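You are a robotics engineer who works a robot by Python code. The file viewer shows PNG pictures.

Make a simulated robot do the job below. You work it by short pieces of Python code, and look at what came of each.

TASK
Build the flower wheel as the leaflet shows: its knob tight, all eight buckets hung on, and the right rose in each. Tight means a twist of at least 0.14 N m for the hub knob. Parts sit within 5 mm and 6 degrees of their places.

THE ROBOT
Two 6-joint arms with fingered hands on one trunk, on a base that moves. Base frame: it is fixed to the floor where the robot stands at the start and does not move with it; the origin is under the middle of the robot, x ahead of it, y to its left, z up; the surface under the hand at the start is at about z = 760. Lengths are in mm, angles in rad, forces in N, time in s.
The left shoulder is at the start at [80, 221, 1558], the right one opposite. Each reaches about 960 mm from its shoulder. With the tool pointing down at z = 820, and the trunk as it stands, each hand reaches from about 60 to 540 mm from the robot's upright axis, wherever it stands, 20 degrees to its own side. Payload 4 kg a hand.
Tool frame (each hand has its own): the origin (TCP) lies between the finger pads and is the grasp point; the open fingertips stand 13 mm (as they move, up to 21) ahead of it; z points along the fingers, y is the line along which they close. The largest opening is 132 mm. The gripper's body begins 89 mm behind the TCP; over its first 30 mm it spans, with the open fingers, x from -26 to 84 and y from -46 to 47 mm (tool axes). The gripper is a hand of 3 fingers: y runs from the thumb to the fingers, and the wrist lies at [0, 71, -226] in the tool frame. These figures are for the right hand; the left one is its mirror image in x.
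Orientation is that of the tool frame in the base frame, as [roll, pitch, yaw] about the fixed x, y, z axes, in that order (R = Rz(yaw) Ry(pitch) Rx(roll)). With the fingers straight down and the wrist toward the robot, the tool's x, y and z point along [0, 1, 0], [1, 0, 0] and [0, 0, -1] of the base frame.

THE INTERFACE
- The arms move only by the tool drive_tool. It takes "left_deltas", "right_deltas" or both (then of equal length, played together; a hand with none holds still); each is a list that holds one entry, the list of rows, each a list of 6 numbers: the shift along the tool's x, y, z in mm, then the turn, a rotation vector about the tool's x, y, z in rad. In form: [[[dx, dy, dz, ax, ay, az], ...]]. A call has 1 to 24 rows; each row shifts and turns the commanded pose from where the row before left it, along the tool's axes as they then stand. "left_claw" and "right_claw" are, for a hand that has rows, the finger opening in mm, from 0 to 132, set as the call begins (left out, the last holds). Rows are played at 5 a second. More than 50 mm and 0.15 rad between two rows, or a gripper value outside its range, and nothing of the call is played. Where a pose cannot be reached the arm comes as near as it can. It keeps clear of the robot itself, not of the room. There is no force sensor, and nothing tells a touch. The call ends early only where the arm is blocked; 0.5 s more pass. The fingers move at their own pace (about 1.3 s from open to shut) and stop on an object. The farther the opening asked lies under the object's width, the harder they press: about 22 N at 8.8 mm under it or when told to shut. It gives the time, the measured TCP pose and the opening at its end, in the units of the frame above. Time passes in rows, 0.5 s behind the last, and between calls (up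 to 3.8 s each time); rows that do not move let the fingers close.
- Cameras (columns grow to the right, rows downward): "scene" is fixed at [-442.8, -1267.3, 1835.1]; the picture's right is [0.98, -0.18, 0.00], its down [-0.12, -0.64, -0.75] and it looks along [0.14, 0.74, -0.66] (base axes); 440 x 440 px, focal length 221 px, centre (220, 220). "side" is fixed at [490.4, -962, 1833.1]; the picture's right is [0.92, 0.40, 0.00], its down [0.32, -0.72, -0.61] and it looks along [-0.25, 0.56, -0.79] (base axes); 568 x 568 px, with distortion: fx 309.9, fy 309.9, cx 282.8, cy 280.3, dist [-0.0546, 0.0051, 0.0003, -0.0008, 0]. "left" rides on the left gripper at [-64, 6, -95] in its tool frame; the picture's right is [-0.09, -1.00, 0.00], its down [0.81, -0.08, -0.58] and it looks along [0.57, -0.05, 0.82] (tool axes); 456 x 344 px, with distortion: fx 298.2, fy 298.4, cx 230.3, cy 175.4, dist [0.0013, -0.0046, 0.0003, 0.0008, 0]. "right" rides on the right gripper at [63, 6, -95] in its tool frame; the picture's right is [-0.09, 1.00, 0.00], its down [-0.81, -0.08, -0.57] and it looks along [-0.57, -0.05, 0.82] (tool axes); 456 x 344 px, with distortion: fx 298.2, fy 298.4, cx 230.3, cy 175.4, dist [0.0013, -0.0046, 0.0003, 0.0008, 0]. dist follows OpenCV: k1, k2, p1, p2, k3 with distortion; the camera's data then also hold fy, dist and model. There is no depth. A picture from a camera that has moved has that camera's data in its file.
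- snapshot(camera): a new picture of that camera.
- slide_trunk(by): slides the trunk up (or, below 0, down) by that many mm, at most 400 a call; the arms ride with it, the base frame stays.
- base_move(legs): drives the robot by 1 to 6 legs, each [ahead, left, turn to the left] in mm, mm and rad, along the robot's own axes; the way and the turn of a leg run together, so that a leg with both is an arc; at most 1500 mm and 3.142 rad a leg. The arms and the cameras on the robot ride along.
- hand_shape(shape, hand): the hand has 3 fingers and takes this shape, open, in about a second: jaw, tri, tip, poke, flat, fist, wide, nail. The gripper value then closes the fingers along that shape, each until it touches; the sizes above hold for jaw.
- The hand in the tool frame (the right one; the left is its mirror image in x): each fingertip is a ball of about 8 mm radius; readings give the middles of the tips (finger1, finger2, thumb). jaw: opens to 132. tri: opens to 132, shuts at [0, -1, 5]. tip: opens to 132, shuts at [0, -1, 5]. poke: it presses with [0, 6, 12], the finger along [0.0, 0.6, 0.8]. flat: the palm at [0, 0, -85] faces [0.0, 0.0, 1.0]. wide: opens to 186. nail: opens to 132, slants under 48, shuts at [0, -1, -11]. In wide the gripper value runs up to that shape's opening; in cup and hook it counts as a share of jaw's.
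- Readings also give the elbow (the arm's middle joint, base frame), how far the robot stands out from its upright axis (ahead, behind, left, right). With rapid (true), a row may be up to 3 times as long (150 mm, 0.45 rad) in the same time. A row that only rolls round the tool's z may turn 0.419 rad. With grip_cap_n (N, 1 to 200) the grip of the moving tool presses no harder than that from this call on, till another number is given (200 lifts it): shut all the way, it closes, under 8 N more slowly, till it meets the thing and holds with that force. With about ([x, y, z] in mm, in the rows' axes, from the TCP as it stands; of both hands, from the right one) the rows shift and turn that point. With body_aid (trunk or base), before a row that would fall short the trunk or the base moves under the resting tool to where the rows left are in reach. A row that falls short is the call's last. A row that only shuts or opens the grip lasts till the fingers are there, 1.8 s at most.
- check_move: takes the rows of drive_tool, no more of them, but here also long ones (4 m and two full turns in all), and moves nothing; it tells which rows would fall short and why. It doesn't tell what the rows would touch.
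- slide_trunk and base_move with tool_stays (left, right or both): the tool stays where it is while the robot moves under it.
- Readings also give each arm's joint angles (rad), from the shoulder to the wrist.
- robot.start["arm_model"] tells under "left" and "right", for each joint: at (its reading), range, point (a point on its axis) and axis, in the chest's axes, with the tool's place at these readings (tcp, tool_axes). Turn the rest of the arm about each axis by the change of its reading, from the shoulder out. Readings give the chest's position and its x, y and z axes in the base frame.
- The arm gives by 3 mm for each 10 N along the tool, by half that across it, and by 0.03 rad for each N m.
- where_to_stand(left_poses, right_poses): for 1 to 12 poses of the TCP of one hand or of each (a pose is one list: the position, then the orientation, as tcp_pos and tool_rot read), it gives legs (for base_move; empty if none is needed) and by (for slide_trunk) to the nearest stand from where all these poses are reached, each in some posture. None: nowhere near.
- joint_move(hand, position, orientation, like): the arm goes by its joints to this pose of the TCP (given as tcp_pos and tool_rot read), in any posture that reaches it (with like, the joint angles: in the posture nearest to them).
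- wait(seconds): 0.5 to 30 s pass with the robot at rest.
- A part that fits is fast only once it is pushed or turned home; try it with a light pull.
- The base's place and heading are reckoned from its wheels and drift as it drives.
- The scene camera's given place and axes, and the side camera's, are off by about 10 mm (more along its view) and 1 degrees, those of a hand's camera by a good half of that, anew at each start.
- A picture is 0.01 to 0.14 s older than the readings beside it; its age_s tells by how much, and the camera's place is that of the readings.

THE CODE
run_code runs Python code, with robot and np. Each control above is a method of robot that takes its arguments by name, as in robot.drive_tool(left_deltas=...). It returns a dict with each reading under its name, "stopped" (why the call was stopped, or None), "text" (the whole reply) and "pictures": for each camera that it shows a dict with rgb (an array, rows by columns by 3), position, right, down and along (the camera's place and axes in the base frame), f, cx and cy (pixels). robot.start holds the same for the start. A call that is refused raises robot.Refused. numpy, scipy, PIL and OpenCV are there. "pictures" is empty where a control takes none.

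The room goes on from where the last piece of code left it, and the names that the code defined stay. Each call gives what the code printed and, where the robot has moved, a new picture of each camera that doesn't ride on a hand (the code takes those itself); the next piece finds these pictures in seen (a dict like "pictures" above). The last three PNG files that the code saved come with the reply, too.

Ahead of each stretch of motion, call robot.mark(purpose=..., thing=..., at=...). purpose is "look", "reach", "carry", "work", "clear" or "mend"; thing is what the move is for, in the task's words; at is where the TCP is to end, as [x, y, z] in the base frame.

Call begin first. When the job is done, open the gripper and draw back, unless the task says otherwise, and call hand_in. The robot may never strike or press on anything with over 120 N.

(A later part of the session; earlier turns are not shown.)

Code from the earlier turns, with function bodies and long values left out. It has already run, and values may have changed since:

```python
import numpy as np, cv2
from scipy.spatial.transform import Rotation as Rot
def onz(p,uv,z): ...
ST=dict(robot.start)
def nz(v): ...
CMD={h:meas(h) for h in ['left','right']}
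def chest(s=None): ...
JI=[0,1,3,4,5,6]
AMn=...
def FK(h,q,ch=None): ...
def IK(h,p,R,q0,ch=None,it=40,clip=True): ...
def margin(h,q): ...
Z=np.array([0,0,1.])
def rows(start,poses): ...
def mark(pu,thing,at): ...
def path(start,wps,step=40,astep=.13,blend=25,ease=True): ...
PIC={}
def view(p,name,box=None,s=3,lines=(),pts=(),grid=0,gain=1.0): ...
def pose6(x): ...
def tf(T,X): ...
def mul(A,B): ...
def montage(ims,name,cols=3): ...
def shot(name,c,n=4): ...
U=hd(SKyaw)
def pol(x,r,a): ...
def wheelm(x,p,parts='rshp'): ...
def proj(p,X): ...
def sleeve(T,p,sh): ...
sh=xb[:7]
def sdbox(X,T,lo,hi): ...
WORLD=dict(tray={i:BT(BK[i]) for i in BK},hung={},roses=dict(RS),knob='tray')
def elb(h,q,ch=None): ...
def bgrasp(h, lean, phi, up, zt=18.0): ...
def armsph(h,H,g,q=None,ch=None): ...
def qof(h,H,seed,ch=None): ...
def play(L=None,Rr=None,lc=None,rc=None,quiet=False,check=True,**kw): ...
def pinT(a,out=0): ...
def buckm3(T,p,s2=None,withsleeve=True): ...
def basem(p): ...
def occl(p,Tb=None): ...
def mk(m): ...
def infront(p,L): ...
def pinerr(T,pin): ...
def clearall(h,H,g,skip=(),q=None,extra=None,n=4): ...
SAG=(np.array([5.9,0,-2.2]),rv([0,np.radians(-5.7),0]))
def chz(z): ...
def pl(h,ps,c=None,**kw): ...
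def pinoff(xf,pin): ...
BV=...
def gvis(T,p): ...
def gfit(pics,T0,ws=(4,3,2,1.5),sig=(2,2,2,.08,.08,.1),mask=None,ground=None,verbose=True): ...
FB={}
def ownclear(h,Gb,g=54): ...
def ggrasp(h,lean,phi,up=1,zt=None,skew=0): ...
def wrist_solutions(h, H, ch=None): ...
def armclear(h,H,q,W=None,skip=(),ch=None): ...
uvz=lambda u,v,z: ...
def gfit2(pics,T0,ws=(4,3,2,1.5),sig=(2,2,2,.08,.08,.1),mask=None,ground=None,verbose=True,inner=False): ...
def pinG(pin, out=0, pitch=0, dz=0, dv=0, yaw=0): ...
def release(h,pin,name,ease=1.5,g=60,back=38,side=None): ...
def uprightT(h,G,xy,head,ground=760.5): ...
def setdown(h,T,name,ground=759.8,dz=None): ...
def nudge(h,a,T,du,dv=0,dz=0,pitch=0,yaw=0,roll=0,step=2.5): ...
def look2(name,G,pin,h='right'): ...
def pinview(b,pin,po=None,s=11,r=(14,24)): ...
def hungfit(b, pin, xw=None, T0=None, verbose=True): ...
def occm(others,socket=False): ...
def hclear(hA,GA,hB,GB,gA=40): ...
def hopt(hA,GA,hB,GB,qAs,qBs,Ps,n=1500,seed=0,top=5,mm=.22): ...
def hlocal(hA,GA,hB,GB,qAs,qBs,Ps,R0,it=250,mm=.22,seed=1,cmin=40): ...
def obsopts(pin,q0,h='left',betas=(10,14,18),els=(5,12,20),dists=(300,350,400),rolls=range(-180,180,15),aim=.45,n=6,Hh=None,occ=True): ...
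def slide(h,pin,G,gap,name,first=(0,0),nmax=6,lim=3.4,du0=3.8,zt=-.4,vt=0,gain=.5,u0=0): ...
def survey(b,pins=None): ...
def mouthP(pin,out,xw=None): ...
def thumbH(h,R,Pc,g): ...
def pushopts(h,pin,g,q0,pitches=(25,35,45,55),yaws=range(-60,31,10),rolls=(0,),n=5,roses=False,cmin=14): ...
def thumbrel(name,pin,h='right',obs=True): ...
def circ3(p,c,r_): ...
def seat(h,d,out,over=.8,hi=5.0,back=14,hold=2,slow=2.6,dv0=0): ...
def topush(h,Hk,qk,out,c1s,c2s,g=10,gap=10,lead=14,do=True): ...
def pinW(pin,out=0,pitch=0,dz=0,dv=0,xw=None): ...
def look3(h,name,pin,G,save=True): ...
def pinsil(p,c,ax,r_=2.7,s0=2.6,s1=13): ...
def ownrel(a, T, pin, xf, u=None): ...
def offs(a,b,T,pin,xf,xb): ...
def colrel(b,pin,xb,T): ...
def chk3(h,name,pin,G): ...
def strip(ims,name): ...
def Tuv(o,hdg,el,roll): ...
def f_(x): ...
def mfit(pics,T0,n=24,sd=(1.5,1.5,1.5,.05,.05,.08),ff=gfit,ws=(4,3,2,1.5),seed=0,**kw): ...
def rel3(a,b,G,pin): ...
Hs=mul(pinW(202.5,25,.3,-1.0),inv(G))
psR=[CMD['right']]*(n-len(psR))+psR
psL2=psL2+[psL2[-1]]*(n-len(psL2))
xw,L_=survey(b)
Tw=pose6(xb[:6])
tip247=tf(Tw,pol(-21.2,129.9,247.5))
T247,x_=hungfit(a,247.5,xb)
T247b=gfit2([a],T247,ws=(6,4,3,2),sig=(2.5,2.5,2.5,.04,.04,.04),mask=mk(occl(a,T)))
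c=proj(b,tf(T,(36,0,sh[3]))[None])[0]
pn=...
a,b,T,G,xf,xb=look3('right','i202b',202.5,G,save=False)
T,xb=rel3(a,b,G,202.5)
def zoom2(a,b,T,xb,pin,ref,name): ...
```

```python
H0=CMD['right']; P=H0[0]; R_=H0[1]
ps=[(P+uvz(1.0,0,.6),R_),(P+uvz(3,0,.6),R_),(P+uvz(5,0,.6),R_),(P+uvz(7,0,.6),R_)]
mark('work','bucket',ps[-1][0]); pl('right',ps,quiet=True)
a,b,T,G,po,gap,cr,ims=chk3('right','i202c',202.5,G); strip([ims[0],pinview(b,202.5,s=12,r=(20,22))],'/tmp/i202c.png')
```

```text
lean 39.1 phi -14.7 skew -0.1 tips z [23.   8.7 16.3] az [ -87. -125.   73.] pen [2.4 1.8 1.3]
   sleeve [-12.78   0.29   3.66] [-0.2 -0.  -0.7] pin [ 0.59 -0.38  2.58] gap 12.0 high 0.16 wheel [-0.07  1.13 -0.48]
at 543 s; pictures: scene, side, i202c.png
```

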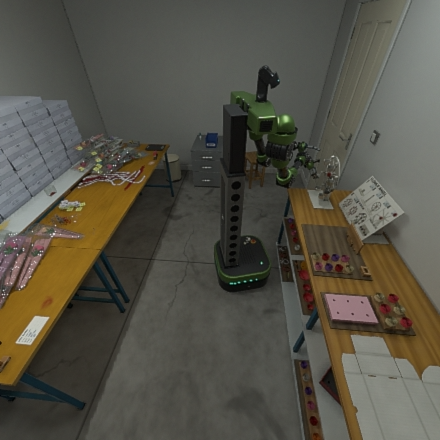

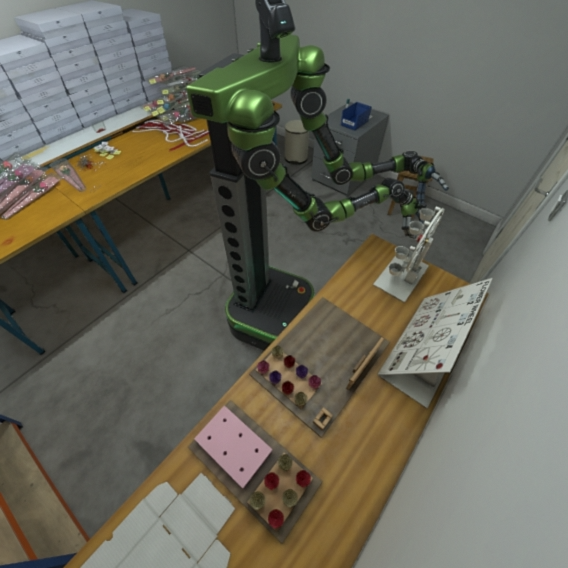

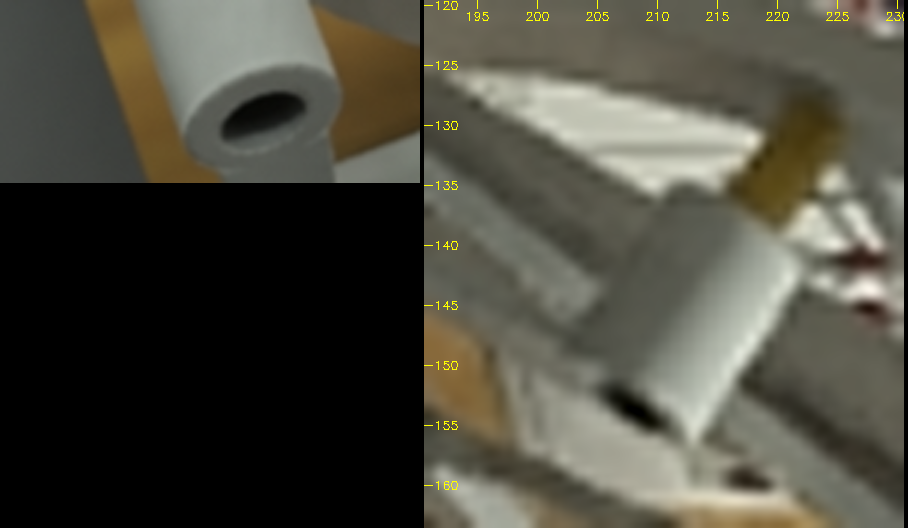

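```python
nudge('right',a,T,6.5,0,-.4,pitch=0,step=2.2)
a,b,T,G,po,gap,cr,ims=chk3('right','i202d',202.5,G); strip([ims[0],pinview(b,202.5,s=12,r=(20,22))],'/tmp/i202d.png')
```

```text
lean 38.7 phi -14.8 skew -0.1 tips z [22.9  8.8 16.2] az [ -87. -125.   73.] pen [2.4 1.8 1.2]
   sleeve [-7.37  1.25  2.81] [-0.3 -0.5 -0.6] pin [0.44 0.12 2.13] gap 6.1 high -0.13 wheel [-0.08  0.92 -0.49]
at 544 s; pictures: scene, side, i202d.png
```

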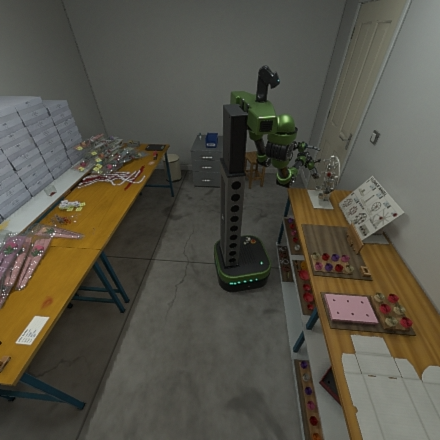

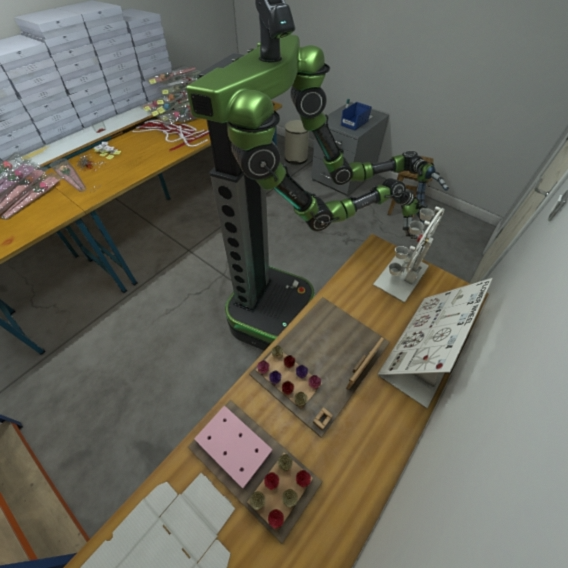

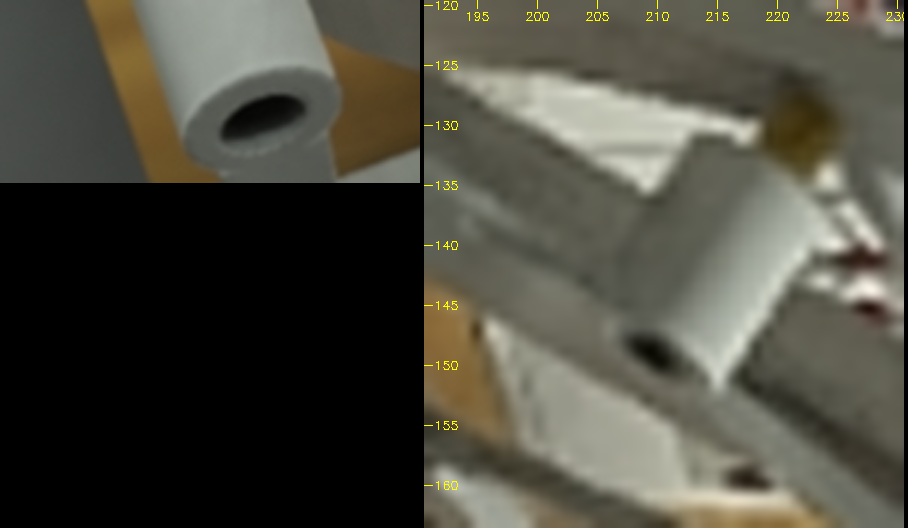

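```python
nudge('right',a,T,7.0,-.2,.2,pitch=-2.2,step=2.0)
a,b,T,G,po,gap,cr,ims=chk3('right','i202e',202.5,G); strip([ims[0],pinview(b,202.5,s=12,r=(20,22))],'/tmp/i202e.png')
H0=CMD['right']; z=H0[1][:,2]; H1=(H0[0]-z*16-U*1,H0[1]); H2=(H0[0]-z*32-U*45,H0[1])
print([clearall('right',H,60,n=2) for H in (H0,H1,H2)], qof('right',H2,ST['right_joint angles']).round(2))
```

```text
lean 38.7 phi -14.9 skew -0.1 tips z [22.9  8.8 16.2] az [ -87. -126.   73.] pen [2.4 1.8 1.2]
   sleeve [-0.98  2.24  4.13] [-0.1 -2.5 -0.6] pin [0.6  0.2  2.07] gap 0.4 high 0.71 wheel [-0.12  0.86 -0.47]
[[('wheel', 26.4, [66.0, -2.0, -103.0]), ('h112.5', 36.5, [66.0, 14.0, -103.0])], [('wheel', 36.2, [66.0, -2.0, -103.0]), ('h112.5', 39.2, [66.0, 14.0, -103.0])], [('h112.5', 73.4, [66.0, 14.0, -103.0]), ('wheel', 83.1, [0.0, -38.0, 4.0])]] [-0.88  0.48  0.    1.38 -0.48 -1.02  2.79]
at 546 s; pictures: scene, side, i202e.png
```

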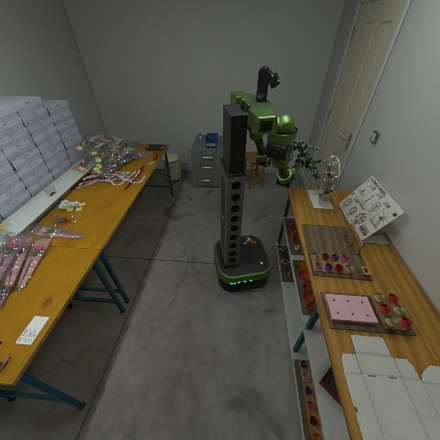

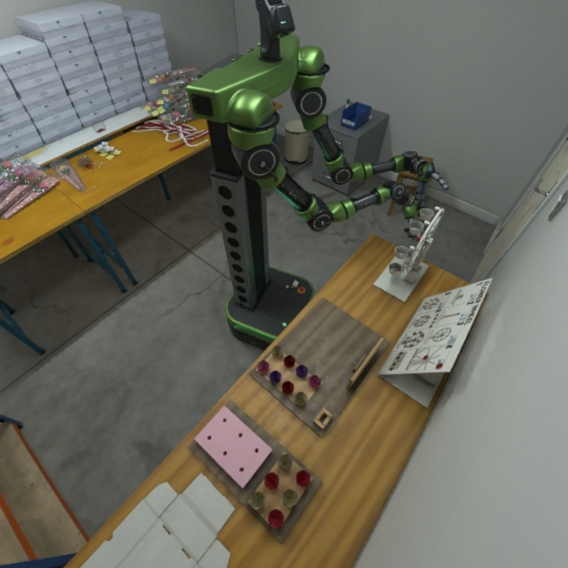

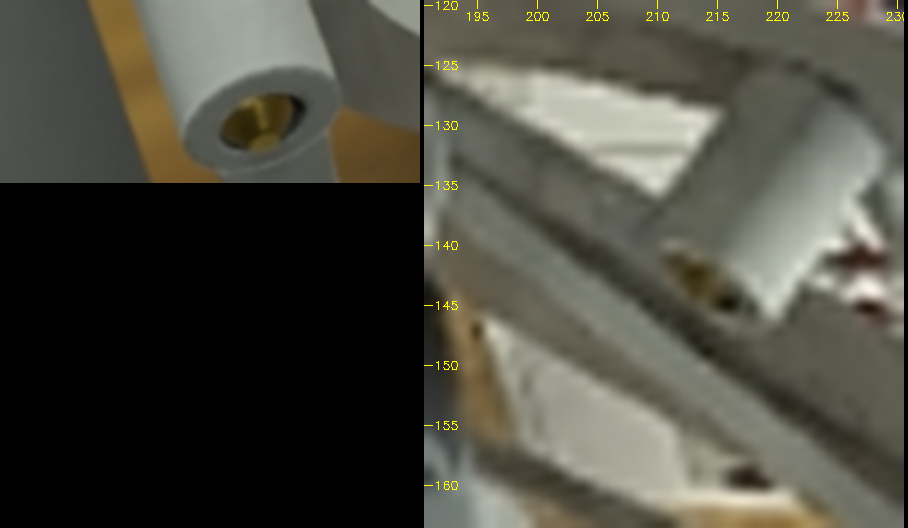

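```python
H0=CMD['right']; z=H0[1][:,2]; H1=(H0[0]-z*16-U*1,H0[1]); H2=(H0[0]-z*32-U*45,H0[1])
mark('clear','bucket',H2[0]); pl('right',[H0]*3+path(H0,[H1,H2],step=20,blend=6,ease=False),60)
WORLD['hung'][202.5]=mul(pinT(202.5),SAG)
b=shot('L202g','left'); a=shot('R202g','right'); xw,L_=survey(b)
view(b,'/tmp/o202g.png',box=(100,90,380,290),s=5,lines=[])
```

```text
right t 548.6 pos [590.7 191.1 930.2] err [-2.487  1.977 -0.875] rot err [-0.001 -0.002 -0.005] gap 59.6 q [-0.89   0.483  0.     1.384 -0.501 -1.026  2.805]
L202g cam-tool minus cmd [-3.3 -2.9  0.2] [-0.5  1.5 -0.9]
R202g cam-tool minus cmd [-1.6  1.7 -0.7] [-1.2 -1.8 -5.5]
wheel [-0.11 -0.27  0.11 -0.03  0.82 -0.47]
112.5 out 2.3 sag -6.0 swing -3.8 yaw -0.4 dz 0.9 sd [0.26 0.34 0.49 1.26 0.24] 106
67.5 out 1.4 sag -4.4 swing 0.2 yaw -0.5 dz 1.2 sd [0.42 0.47 0.91 1.45 0.35] 64
337.5 out 2.7 sag -7.2 swing 0.8 yaw 0.5 dz 0.9 sd [0.34 0.55 0.94 1.36 0.34] 109
292.5 out 3.2 sag -6.7 swing -0.6 yaw 0.6 dz 0.8 sd [0.29 0.46 0.67 1.14 0.31] 73
22.5 out 2.7 sag -6.4 swing 0.6 yaw -0.0 dz 1.1 sd [0.31 0.44 0.75 1.37 0.27] 111
247.5 out 0.2 sag -5.4 swing 0.5 yaw 1.5 dz 0.7 sd [0.41 0.57 0.62 1.14 0.49] 63
202.5 out 0.4 sag -5.7 swing 0.4 yaw 0.7 dz 1.1 sd [0.23 0.38 0.34 0.87 0.22] 110
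at 549 s; pictures: scene, side, o202g.png
```

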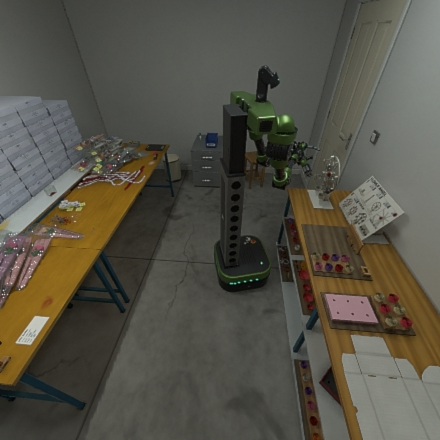

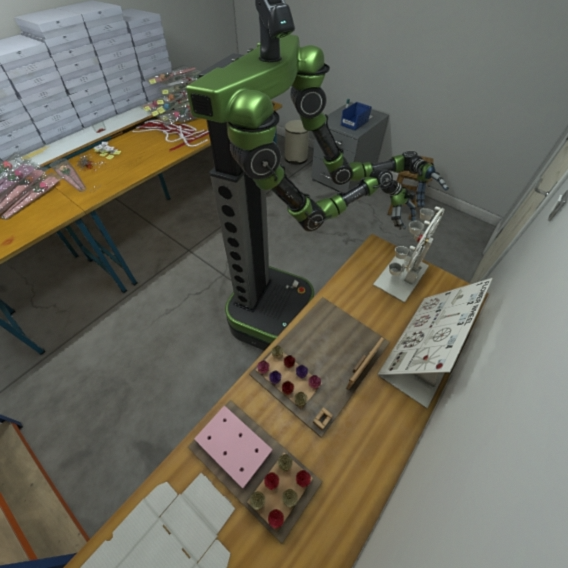

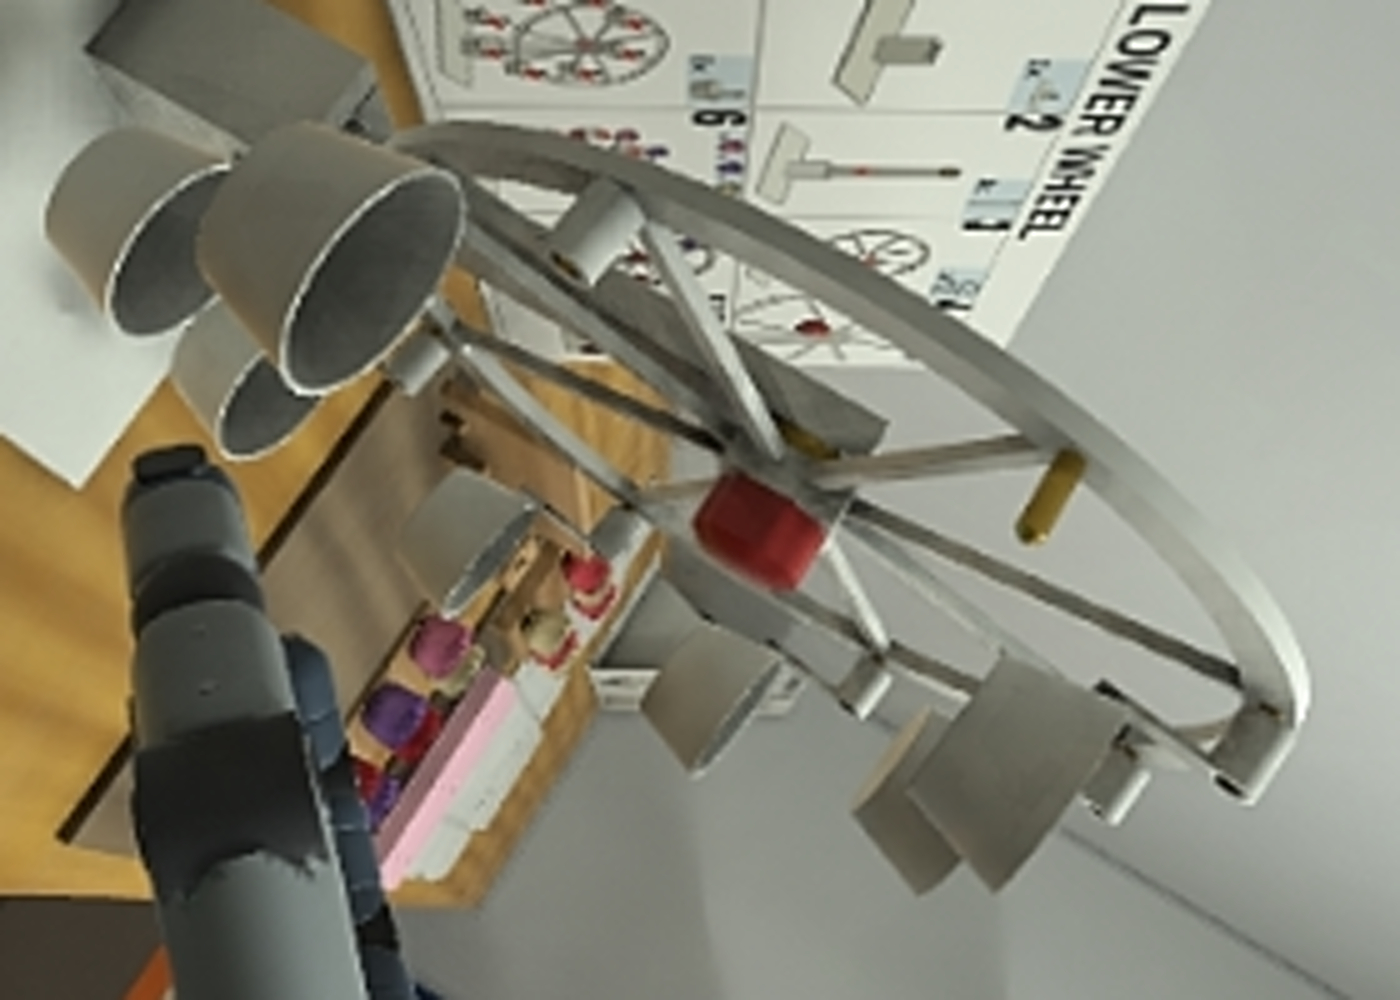

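```python
XW=xw.copy()
s=shot('S901','side'); c=shot('C901','scene')
pcs=[PIC[k] for k in ('Rh2a','Rh2b','Rh2d')]+[s,c]
ims=[]
for p in pcs:
    m=proj(p,tf(FB[1],(0,0,20))[None])[0]; r=26 if p['cam']=='right' else 18
    ims.append(view(p,None,(m[0]-r,m[1]-r,m[0]+r,m[1]+r),s=500/2/r,grid=10,gain=1.5))
for p in pcs:
    m=proj(p,tf(FB[1],(0,0,20))[None])[0]; r=26 if p['cam']=='right' else 18
    ims.append(view(p,None,(m[0]-r,m[1]-r,m[0]+r,m[1]+r),s=500/2/r,grid=10,gain=1.5,lines=gvis(FB[1],p)))
montage(ims,'/tmp/f1a.png',5)
view(PIC['Rh2a'],'/tmp/f1b.png',box=(190,190,400,344),s=6,gain=1.8,grid=10)
print(chest()[0], AMn['left']['rg'].round(2).tolist()); print([p.round() for p in FK('left',np.zeros(7))[2]])
```

```text
[   2.     2.6 1352.2] [[-1.87, 1.87], [-1.15, 2.16], [0.0, 0.0], [0.03, 2.57], [-2.86, 2.86], [-2.01, 2.01], [-3.0, 3.0]]
[array([  78.,  225., 1455.]), array([  78.,  225., 1352.]), array([  78.,  225., 1239.]), array([116., 224., 977.]), array([ 78., 224., 867.]), array([ 78., 223., 635.]), array([ 78., 223., 565.])]
at 549 s; pictures: f1b.png
```

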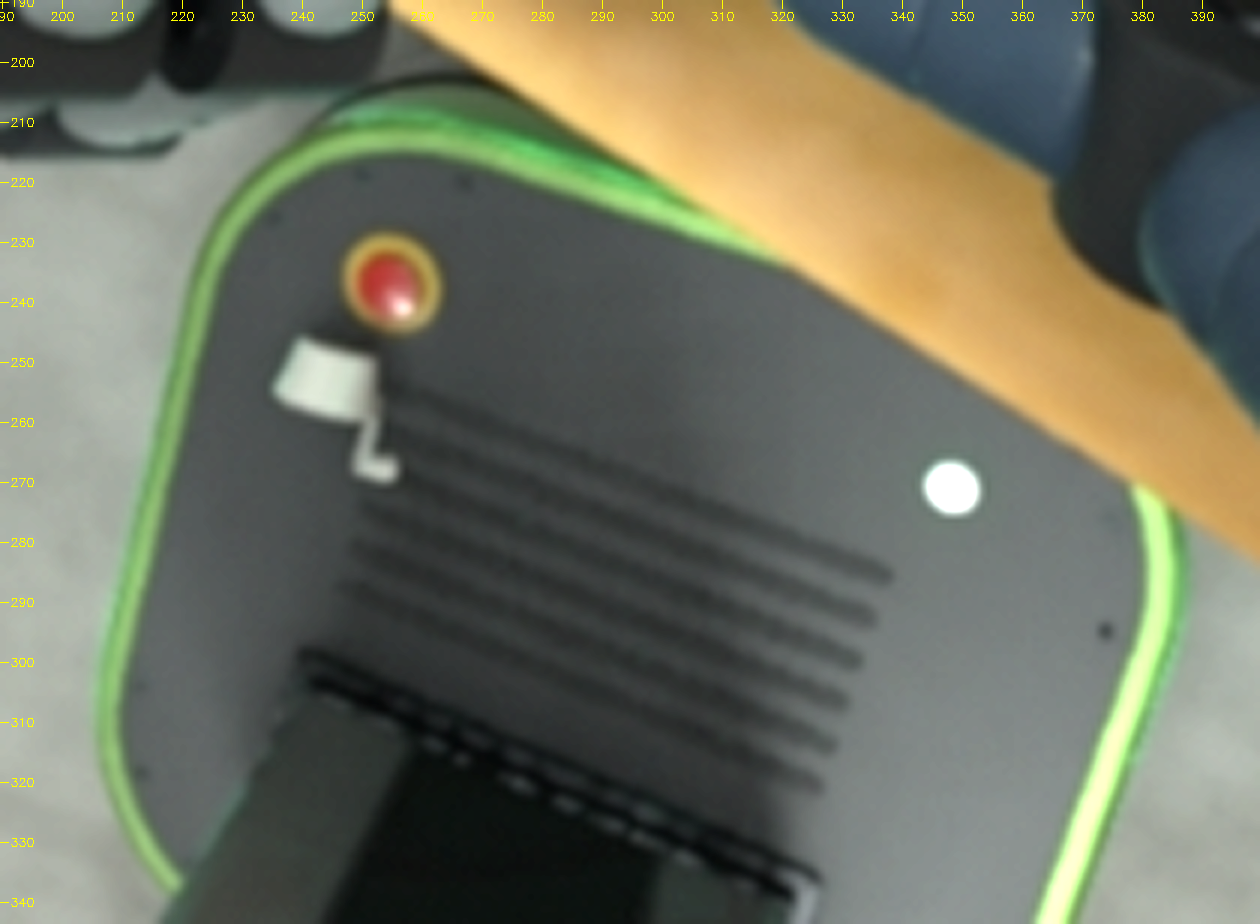

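View /tmp/f1a.png

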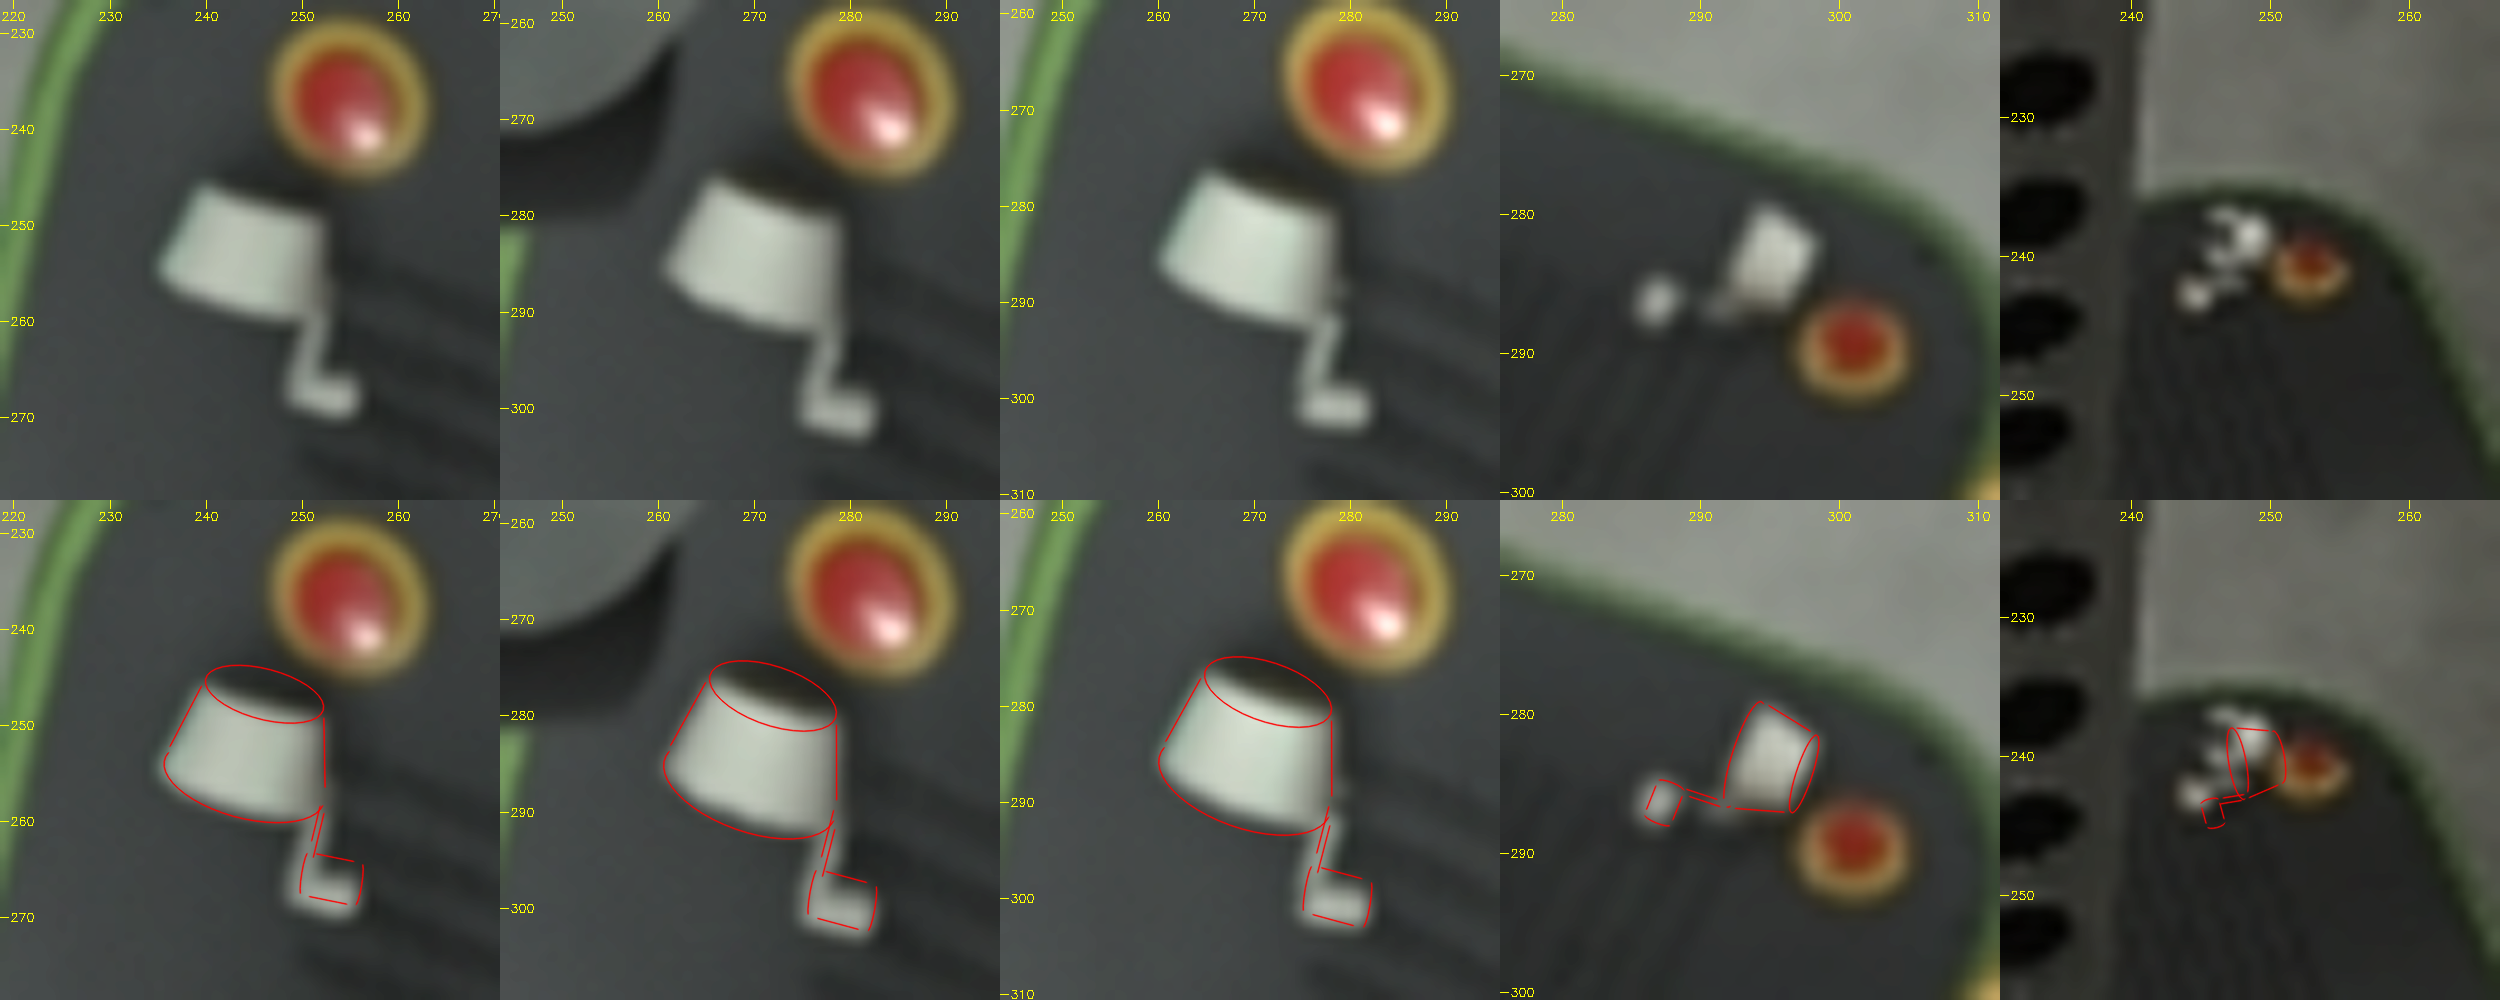

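```python
p=PIC['Rh2a']
for nm,uv in (('col L',(239,300)),('col R',(326,336)),('estop',(255,237)),('estop edge',(247,236)),('deck L',(218,255)),('deck front',(290,222))): print(nm,onz(p,uv,254).round())
z_=nz(np.array([-1,-.01,.2])); x_=nz(np.array([0,-.85,-.53])); x_=nz(x_-z_*(x_@z_)); T1n=(np.array([121.,145.5,276]),np.c_[x_,np.cross(z_,x_),z_])
T1=gfit([PIC[k] for k in ('Rh2a','Rh2b','Rh2d')]+[s],T1n,ws=(2,1.5,1.5),sig=(5,5,8,.1,.1,.2)); print(T1[0].round(1),T1[1].T.round(2),tf(T1,BV)[:,2].min())
dn=T1[1].T@-Z; print('phi down',np.degrees(np.arctan2(dn[1],dn[0])))
```

```text
col L [-64. 131. 254.]
col R [ -56. -135.  254.]
estop [149. 132. 254.]
estop edge [143. 156. 254.]
deck L [ 51. 231. 254.]
deck front [227.  46. 254.]
fit [-2.448 -0.209 -2.32  -0.076  0.041 -0.09 ] 
 sd [0.688 0.456 1.505 0.018 0.008 0.039] [('Rh2a', 104, 0.48), ('Rh2b', 102, 0.31), ('Rh2d', 105, 0.47), ('S901', 117, 0.24)]
[118.3 146.7 273. ] [[-0.07 -0.8  -0.59]
 [ 0.24 -0.59  0.77]
 [-0.97 -0.09  0.24]] 255.10932909993312
phi down -52.36172270711536
at 549 s; pictures: none, as the robot has not moved
```

```python
FB[1]=T1
I3=np.eye(3)
def deckd(X):
    o={'deck':X[:,2]-255,'estop':np.maximum(np.hypot(X[:,0]-150,X[:,1]-133)-25,X[:,2]-280),'column':sdbox(X,(np.zeros(3),I3),(-260,-130,0),(-60,130,1300))}
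    return o
def dclear(h,H,g,q=None,ch=None):
    X,r=armsph(h,H,g,q,ch); return {k:round(float((v-r).min()),1) for k,v in deckd(X).items()}
for lean in (38,44):
  for ph in (-65,-52,-42,-32,-22):
    Gb=ggrasp('left',lean,ph,1,16); H=mul(T1,Gb); z=H[1][:,2]; s_=''
    for cz in (1080,1130,1160):
        q,e=IK('left',*H,[0,-.4,0,.8,0,-.5,1.5],chz(cz)); s_+=' | %d %s e%.3f'%(cz,q[JI].round(2).tolist(),e)
    print(lean,ph,'hd %.0f pitch %.0f'%(np.degrees(np.arctan2(z[1],z[0])),np.degrees(-np.arcsin(z[2]))),dclear('left',H,54,q,chz(cz)),s_)
for h in ('left','right'):
 for lean in (35,44):
  for ph in (-52,-42,-32,-22,-12,0):
    Gb=bgrasp(h,lean,ph,1,16); H=mul(pinG(157.5,0,-1),Gb); qs_=[q for q in wrist_solutions(h,H) if q[5]<0]
    print(h,lean,ph,clearall(h,H,42,n=2),clearall(h,H,56,n=1),[(q[JI].round(2).tolist(),round(elb(h,q)),round(armclear(h,H,q)[0])) for q in qs_])
```

```text
38 -65 hd 17 pitch 50 {'deck': -0.7, 'estop': 9.7, 'column': -28.4}  | 1080 [1.03, -0.76, 0.89, -2.86, -0.98, 0.74] e0.287 | 1130 [1.03, -0.25, 0.03, -2.86, -1.48, 0.8] e0.306 | 1160 [1.03, -0.32, 0.03, -2.86, -1.38, 0.79] e0.326
38 -52 hd 5 pitch 52 {'deck': 6.5, 'estop': 7.4, 'column': -34.7}  | 1080 [0.95, -0.82, 1.09, -2.86, -0.66, 0.86] e0.203 | 1130 [0.95, -0.61, 0.69, -2.86, -0.85, 0.89] e0.229 | 1160 [0.94, -0.41, 0.27, -2.86, -1.07, 0.88] e0.420
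38 -42 hd -5 pitch 51 {'deck': 7.4, 'estop': 5.3, 'column': -23.5}  | 1080 [0.87, -0.84, 1.19, -2.86, -0.45, 0.95] e0.117 | 1130 [0.87, -0.66, 0.84, -2.86, -0.61, 1.0] e0.161 | 1160 [0.75, 2.16, 0.03, -1.28, -1.98, 3.0] e4.646
38 -32 hd -14 pitch 48 {'deck': 1.6, 'estop': 7.1, 'column': -34.8}  | 1080 [0.76, -0.84, 1.24, -2.83, -0.27, 1.01] e0.000 | 1130 [0.75, -0.67, 0.92, -2.86, -0.41, 1.12] e0.079 | 1160 [0.75, -0.52, 0.63, -2.86, -0.56, 1.17] e0.131
38 -22 hd -21 pitch 45 {'deck': -3.9, 'estop': 11.6, 'column': -47.9}  | 1080 [0.6, -0.83, 1.27, -2.53, -0.13, 0.94] e0.000 | 1130 [0.6, -0.66, 0.96, -2.85, -0.27, 1.27] e0.000 | 1160 [0.6, -0.53, 0.68, -2.86, -0.4, 1.36] e0.086
44 -65 hd 21 pitch 56 {'deck': 0.3, 'estop': 8.9, 'column': -11.0}  | 1080 [1.11, -0.81, 1.01, -2.86, -0.86, 0.64] e0.294 | 1130 [1.02, 2.16, 0.03, -1.4, -2.0, 3.0] e4.637 | 1160 [1.11, -0.32, 0.03, -2.86, -1.33, 0.69] e0.318
44 -52 hd 5 pitch 58 {'deck': 7.5, 'estop': 6.8, 'column': -4.0}  | 1080 [1.04, -0.86, 1.19, -2.86, -0.53, 0.75] e0.203 | 1130 [1.03, -0.68, 0.85, -2.86, -0.69, 0.77] e0.226 | 1160 [0.97, 2.16, 0.03, -1.12, -1.86, 3.0] e4.577
44 -42 hd -8 pitch 56 {'deck': 7.4, 'estop': 4.7, 'column': -23.0}  | 1080 [0.94, -0.87, 1.29, -2.86, -0.31, 0.79] e0.078 | 1130 [0.94, -0.71, 0.98, -2.86, -0.45, 0.86] e0.138 | 1160 [0.94, -0.57, 0.72, -2.86, -0.58, 0.89] e0.170
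44 -32 hd -19 pitch 53 {'deck': 1.6, 'estop': 6.1, 'column': -44.0}  | 1080 [0.81, -0.86, 1.34, -2.53, -0.13, 0.6] e0.000 | 1130 [0.81, -0.71, 1.05, -2.84, -0.26, 0.91] e0.000 | 1160 [0.8, -0.59, 0.82, -2.86, -0.37, 1.0] e0.066
44 -22 hd -27 pitch 49 {'deck': -3.9, 'estop': 10.7, 'column': -62.3}  | 1080 [0.61, -0.84, 1.35, -1.01, -0.09, -0.66] e0.000 | 1130 [0.61, -0.69, 1.07, -2.44, -0.12, 0.78] e0.000 | 1160 [0.61, -0.57, 0.84, -2.78, -0.21, 1.12] e0.000
left 35 -52 [('wheel', 5.2, [-12.0, 33.0, -3.0]), ('h202.5', 44.0, [12.0, 29.0, 4.0])] [('wheel', 0.0, [-12.0, 36.0, 4.0])] []
left 35 -42 [('wheel', 7.5, [-12.0, 29.0, 4.0]), ('h112.5', 44.4, [-66.0, -2.0, -103.0])] [('wheel', 3.6, [-12.0, 36.0, 4.0])] []
left 35 -32 [('wheel', 10.6, [-12.0, 29.0, 4.0]), ('h112.5', 37.7, [-0.0, -45.0, -35.0])] [('wheel', 9.2, [-12.0, 36.0, 4.0])] []
left 35 -22 [('wheel', 14.9, [-12.0, 29.0, 4.0]), ('h112.5', 30.1, [-0.0, -45.0, -35.0])] [('wheel', 15.4, [-12.0, 36.0, 4.0])] []
left 35 -12 [('wheel', 19.8, [-12.0, 29.0, 4.0]), ('h112.5', 21.9, [-0.0, -48.0, -44.0])] [('h112.5', 20.9, [-0.0, -51.0, -44.0])] [([0.12, 0.42, 1.75, 0.98, -1.93, 1.22], 241, 148)]
left 35 0 [('h112.5', 11.6, [-0.0, -48.0, -44.0]), ('wheel', 25.9, [-12.0, 29.0, 4.0])] [('h112.5', 10.3, [-0.0, -51.0, -44.0])] [([0.09, 0.36, 1.84, 0.89, -1.78, 1.37], 221, 141)]
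left 44 -52 [('wheel', 6.3, [-12.0, 29.0, 4.0]), ('h202.5', 42.2, [12.0, 29.0, 4.0])] [('wheel', 0.8, [-12.0, 36.0, 4.0])] []
left 44 -42 [('wheel', 8.5, [-12.0, 29.0, 4.0]), ('h202.5', 44.2, [12.0, 29.0, 4.0])] [('wheel', 4.8, [-12.0, 36.0, 4.0])] []
left 44 -32 [('wheel', 11.8, [-12.0, 29.0, 4.0]), ('h112.5', 42.4, [-0.0, -43.0, -26.0])] [('wheel', 10.5, [-12.0, 36.0, 4.0])] []
left 44 -22 [('wheel', 16.2, [-12.0, 29.0, 4.0]), ('h112.5', 35.9, [-0.0, -45.0, -35.0])] [('wheel', 16.6, [-12.0, 36.0, 4.0])] [([0.18, 0.41, 1.69, 1.11, -1.96, 0.97], 242, 161)]
left 44 -12 [('wheel', 21.0, [-12.0, 29.0, 4.0]), ('h112.5', 28.3, [-0.0, -45.0, -35.0])] [('wheel', 22.8, [-12.0, 36.0, 4.0])] [([0.16, 0.34, 1.8, 1.04, -1.82, 1.09], 220, 155)]
left 44 0 [('h112.5', 18.3, [-0.0, -48.0, -44.0]), ('wheel', 27.1, [-12.0, 29.0, 4.0])] [('h112.5', 17.2, [-0.0, -51.0, -44.0])] [([0.11, 0.27, 1.9, 0.93, -1.66, 1.24], 196, 147)]
right 35 -52 [('wheel', 9.5, [0.0, -29.0, 4.0]), ('h112.5', 39.0, [12.0, 40.0, -17.0])] [('wheel', 5.8, [0.0, -36.0, 4.0])] [([-0.8, 0.91, 0.88, -0.77, -1.29, -2.93], 200, 139)]
right 35 -42 [('wheel', 14.0, [0.0, -29.0, 4.0]), ('h112.5', 33.0, [12.0, 43.0, -26.0])] [('wheel', 12.2, [0.0, -36.0, 4.0])] []
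right 35 -32 [('wheel', 19.0, [0.0, -29.0, 4.0]), ('h112.5', 26.9, [12.0, 43.0, -26.0])] [('wheel', 18.7, [0.0, -36.0, 4.0])] [([-0.78, 0.73, 1.21, -0.53, -1.2, 2.95], 176, 124)]
right 35 -22 [('h112.5', 19.8, [12.0, 45.0, -35.0]), ('wheel', 24.3, [0.0, -29.0, 4.0])] [('h112.5', 18.5, [12.0, 49.0, -35.0])] [([-0.76, 0.66, 1.33, -0.38, -1.17, 2.75], 170, 116)]
right 35 -12 [('h112.5', 12.6, [12.0, 48.0, -44.0]), ('wheel', 29.6, [0.0, -29.0, 4.0])] [('h112.5', 11.2, [12.0, 51.0, -44.0])] [([-0.73, 0.61, 1.42, -0.21, -1.15, 2.54], 166, 107)]
right 35 0 [('h112.5', 3.3, [12.0, 48.0, -44.0]), ('wheel', 28.4, [12.0, 29.0, 4.0])] [('h112.5', 1.3, [12.0, 51.0, -44.0])] [([-0.68, 0.57, 1.5, 0.01, -1.17, 2.29], 166, 97)]
right 44 -52 [('wheel', 9.5, [0.0, -29.0, 4.0]), ('h112.5', 42.5, [12.0, 40.0, -17.0])] [('wheel', 5.8, [0.0, -36.0, 4.0])] [([-0.84, 0.96, 0.71, -0.93, -1.27, -2.88], 199, 151)]
right 44 -42 [('wheel', 14.0, [0.0, -29.0, 4.0]), ('h112.5', 37.0, [12.0, 40.0, -17.0])] [('wheel', 12.2, [0.0, -36.0, 4.0])] []
right 44 -32 [('wheel', 19.0, [0.0, -29.0, 4.0]), ('h112.5', 31.6, [12.0, 43.0, -26.0])] [('wheel', 18.7, [0.0, -36.0, 4.0])] [([-0.83, 0.72, 1.16, -0.71, -1.15, 2.98], 165, 135)]
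right 44 -22 [('wheel', 24.3, [0.0, -29.0, 4.0]), ('h112.5', 25.5, [12.0, 43.0, -26.0])] [('h112.5', 24.1, [12.0, 47.0, -26.0])] [([-0.81, 0.64, 1.31, -0.55, -1.1, 2.77], 155, 125)]
right 44 -12 [('h112.5', 18.6, [12.0, 45.0, -35.0]), ('wheel', 29.6, [0.0, -29.0, 4.0])] [('h112.5', 17.0, [12.0, 49.0, -35.0])] [([-0.78, 0.57, 1.43, -0.37, -1.06, 2.55], 149, 116)]
right 44 0 [('h112.5', 9.4, [12.0, 48.0, -44.0]), ('wheel', 28.8, [12.0, 29.0, 4.0])] [('h112.5', 7.7, [12.0, 51.0, -44.0])] [([-0.73, 0.5, 1.54, -0.12, -1.05, 2.27], 147, 104)]
at 549 s; pictures: none, as the robot has not moved
```

```python
def allik(h,H,ch):
    out=[]; W=H[0]+H[1]@np.array([0,71,-226.]); j1=np.arctan2(W[1]-224,W[0]-78)
    for q1,q2 in ((j1,0.),((j1+2*np.pi)%(2*np.pi)-np.pi,-.6)):
        if abs(q1)>1.87: continue
        for j5 in (-2.2,-.8,.8,2.2):
            for j7 in (-2,0,2):
                q,e=IK(h,*H,[q1,q2,0,1.0,j5,-.9,j7],ch,it=30)
                if e<1e-3 and q[5]<0 and not any(np.abs(q-o_).max()<.02 for o_ in out): out.append(q)
    return out
for up,leans,phs in ((-1,(44,),(-60,-52,-44,-36)),(1,(136,),(-64,-52)),(-1,(136,),(-64,-52))):
  for lean in leans:
    for ph in phs:
      Gb=ggrasp('left',lean,ph,up,15.5); H=mul(T1,Gb); z=H[1][:,2]
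      print(up,lean,ph,'hd %.0f pitch %.0f'%(np.degrees(np.arctan2(z[1],z[0])),np.degrees(-np.arcsin(z[2]))),'own',round(ownclear('left',Gb,54),1),dclear('left',H,54),'wrist',(H[0]+H[1]@np.array([0,71,-226.])).round())
      for cz in (950,1020,1090,1150):
        for q in allik('left',H,chz(cz)): print('      ',cz,q[JI].round(2),'m %.2f'%margin('left',q),dclear('left',H,54,q,chz(cz))['column'],'elbow',FK('left',q,chz(cz))[2][3].round())
```

```text
-1 44 -60 hd 15 pitch 57 own 6.5 {'deck': 9.0, 'estop': 17.4, 'column': 14.7} wrist [-22. 182. 479.]
       950 [ 0.39 -1.11  1.89  1.07 -0.84  0.22] m 0.04 -87.7 elbow [-217.  102.  750.]
       1020 [ 0.39 -0.96  1.61  1.17 -0.79  0.07] m 0.19 -74.3 elbow [-186.  116.  774.]
       1090 [ 0.39 -0.78  1.28  1.33 -0.74 -0.14] m 0.37 -56.0 elbow [-142.  134.  797.]
       1150 [ 0.39 -0.59  0.89  1.54 -0.71 -0.42] m 0.57 -32.2 elbow [-84. 158. 816.]
-1 44 -52 hd 5 pitch 58 own 9.9 {'deck': 7.0, 'estop': 16.4, 'column': 27.4} wrist [-26. 205. 471.]
       950 [ 0.18 -1.09  1.86  1.29 -0.78  0.28] m 0.06 -21.6 elbow [-232.  168.  743.]
       1020 [ 0.18 -0.94  1.58  1.42 -0.76  0.11] m 0.21 -14.9 elbow [-197.  175.  767.]
       1090 [ 0.17 -0.76  1.24  1.59 -0.74 -0.13] m 0.39 -5.9 elbow [-149.  184.  791.]
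       1150 [ 0.17 -0.55  0.83  1.81 -0.77 -0.42] m 0.60 5.9 elbow [-82. 196. 810.]
-1 44 -44 hd -6 pitch 57 own 13.4 {'deck': 2.5, 'estop': 15.2, 'column': 37.8} wrist [-31. 226. 460.]
       950 [-0.02 -1.07  1.82  1.58 -0.72  0.26] m 0.08 37.8 elbow [-233.  231.  737.]
       1020 [-0.02 -0.92  1.53  1.72 -0.73  0.06] m 0.24 37.8 elbow [-196.  231.  761.]
       1090 [-0.03 -0.73  1.17  1.9  -0.77 -0.18] m 0.42 37.8 elbow [-143.  230.  784.]
       1150 [-0.03 -0.5   0.71  2.1  -0.86 -0.46] m 0.66 37.8 elbow [-67. 228. 802.]
-1 44 -36 hd -15 pitch 55 own 16.7 {'deck': -1.8, 'estop': 13.7, 'column': 46.8} wrist [-36. 246. 446.]
       950 [-0.19 -1.05  1.76  1.9  -0.7   0.15] m 0.10 46.8 elbow [-224.  282.  731.]
       1020 [-0.19 -0.89  1.46  2.04 -0.75 -0.04] m 0.26 46.8 elbow [-185.  275.  754.]
       1090 [-0.19 -0.69  1.08  2.19 -0.84 -0.25] m 0.46 46.8 elbow [-128.  264.  776.]
       1150 [-0.19 -0.4   0.5   2.35 -1.03 -0.53] m 0.47 46.8 elbow [-32. 246. 790.]
1 136 -64 hd 176 pitch 29 own 7.8 {'deck': -3.2, 'estop': -1.6, 'column': 150.7} wrist [306.  62. 376.]
1 136 -52 hd -175 pitch 30 own 9.2 {'deck': 3.5, 'estop': -4.9, 'column': 152.3} wrist [308.  94. 394.]
-1 136 -64 hd 176 pitch 29 own 5.1 {'deck': -1.0, 'estop': 3.7, 'column': 154.8} wrist [301. 199. 404.]
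       950 [-0.11 -0.29  1.44  0.75 -1.89  2.18] m 0.12 61.6 elbow [  6. 232. 580.]
       1020 [-0.11 -0.16  1.07  0.71 -1.71  2.02] m 0.29 90.1 elbow [ 55. 226. 643.]
-1 136 -52 hd -175 pitch 30 own 9.9 {'deck': 0.0, 'estop': 1.4, 'column': 153.7} wrist [295. 234. 393.]
       950 [ 0.05 -0.29  1.4   0.82 -1.97  2.  ] m 0.03 52.1 elbow [  6. 221. 580.]
       1020 [ 0.05 -0.15  1.02  0.76 -1.8   1.81] m 0.20 90.9 elbow [ 59. 223. 643.]
at 549 s; pictures: none, as the robot has not moved
```

```python
def p6(H): return [float(x) for x in H[0]]+[float(x) for x in Rot.from_matrix(H[1]).as_euler('xyz')]
for lean,ph in ((44,-50),(44,-46),(48,-50)):
    Gb=ggrasp('left',lean,ph,-1,15.5); H=mul(T1,Gb); Hp=(H[0]-H[1][:,2]*40,H[1])
    for poses in ([H],[H,Hp],[H,(H[0]+Z*60,H[1])]):
        r=robot.where_to_stand(left_poses=[p6(x) for x in poses]); print(lean,ph,len(poses),r if not isinstance(r,dict) else r.get('text'))
print([l for l in robot.start['text'].split('\n') if 'allow' in l or 'travel' in l or 'stands' in l])
print({k:v for k,v in ST.items() if 'trunk' in k or 'allow' in k or 'stands' in k})
```

```text
44 -50 1 legs: []
by: -400.0
44 -50 2 legs: []
by: -300.0
44 -50 2 legs: []
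by: -300.0
44 -46 1 legs: [[0.0, -75.0, 0.0]]
by: -400.0
44 -46 2 legs: [[-75.0, -75.0, 0.0]]
by: -400.0
44 -46 2 legs: [[-75.0, -75.0, 0.0]]
by: -400.0
48 -50 1 legs: []
by: -300.0
48 -50 2 legs: []
by: -300.0
48 -50 2 legs: []
by: -300.0
['trunk travel left (down, up): [-811.0, 29.0]', 'stands out: [726.0, 290.0, 291.0, 675.0]']
{'trunk travel left (down, up)': [-603.0, 237.0], 'stands out': [708.0, 290.0, 567.0, 319.0], "left joints allow a turn about the tool's z of": [0.873, -0.873], "right joints allow a turn about the tool's z of": [0.0, -2.618]}
at 549 s; pictures: scene, side
```

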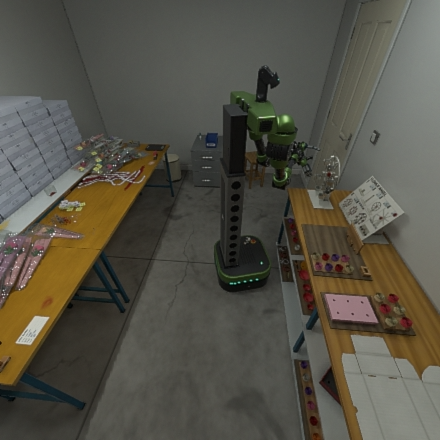

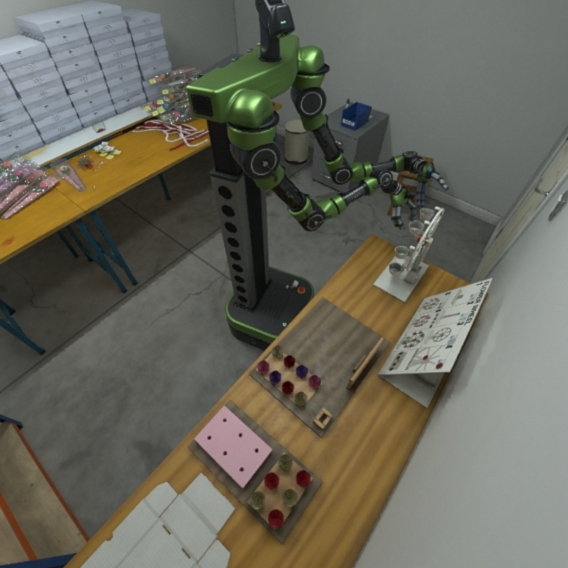

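```python
Gb1=ggrasp('left',44,-50,-1,15.5); Hg1=mul(T1,Gb1)
qL0=np.array(ST['left_joint angles'])
for cz in (1100,1130,1160,1175):
    qg,e=IK('left',*Hg1,[.12,-.53,0,.8,1.88,-.79,-.43],chz(cz))
    Hap=(Hg1[0]+Z*45-Hg1[1][:,2]*10,Hg1[1]); qp,e2=IK('left',*Hap,qg,chz(cz))
    qs=[qL0+(qg-qL0)*t for t in np.linspace(0,1,21)[1:]]; ps=[FK('left',q)[:2] for q in qs]
    ps.append(FK('left',qp)[:2])
    t=robot.check_move(left_deltas=[rows(CMD['left'],ps)])['text']
    print(cz,qg[JI].round(2),round(e,4),qp[JI].round(2),dclear('left',Hg1,54,qg,chz(cz)),dclear('left',Hap,54,qp,chz(cz))['column'],'\n   ',t[:600])
```

```text
1100 [ 0.12 -0.72  1.17  1.7  -0.75 -0.18] 0.0 [ 0.12 -0.88  1.44  1.57 -0.74  0.01] {'deck': 5.8, 'estop': 16.1, 'column': 7.4} 2.9 
    left hand would fall short: row 15, 16, 17, 18, 19, 20, 21 (row 15: the arm would meet the robot's body; short by 6.0 mm and 0.017 rad; another posture of the arm reaches the last pose; with body_aid the robot looks for a place from which the rows are in reach)
left fingertips at the last pose, as now bent (base frame): [[101.0, 217.0, 585.0], [81.0, 214.0, 572.0], [105.0, 67.0, 586.0]]
1130 [ 0.12 -0.62  0.97  1.8  -0.77 -0.31] 0.0 [ 0.12 -0.8   1.29  1.65 -0.74 -0.1 ] {'deck': 5.8, 'estop': 16.1, 'column': 11.4} 5.6 
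    left hand would fall short: row 17, 18, 19, 20, 21 (row 17: the arm would meet the robot's body; short by 41.0 mm and 0.087 rad; another posture of the arm reaches the last pose; with body_aid the robot looks for a place from which the rows are in reach)
left fingertips at the last pose, as now bent (base frame): [[101.0, 217.0, 555.0], [81.0, 214.0, 542.0], [105.0, 67.0, 556.0]]
1160 [ 0.12 -0.49  0.7   1.93 -0.81 -0.5 ] 0.0 [ 0.12 -0.71  1.12  1.74 -0.75 -0.22] {'deck': 5.8, 'estop': 16.1, 'column': 16.9} 8.9 
    left hand would fall short: row 18, 19, 20, 21 (row 18: the arm can't take that pose from this posture; short by 35.0 mm and 0.07 rad; another posture of the arm reaches the last pose; with body_aid the robot looks for a place from which the rows are in reach)
left fingertips at the last pose, as now bent (base frame): [[101.0, 217.0, 525.0], [81.0, 214.0, 512.0], [106.0, 67.0, 526.0]]
1175 [ 0.12 -0.38  0.48  2.02 -0.85 -0.63] 0.0 [ 0.12 -0.66  1.02  1.79 -0.76 -0.29] {'deck': 5.8, 'estop': 16.1, 'column': 28.9} 10.8 
    left hand would fall short: row 18, 19, 20, 21 (row 18: the arm is stretched; short by 36.0 mm and 0.07 rad; another posture of the arm reaches the last pose; with body_aid the robot looks for a place from which the rows are in reach)
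left fingertips at the last pose, as now bent (base frame): [[101.0, 217.0, 510.0], [81.0, 214.0, 497.0], [105.0, 67.0, 511.0]]
at 549 s; pictures: scene, side
```

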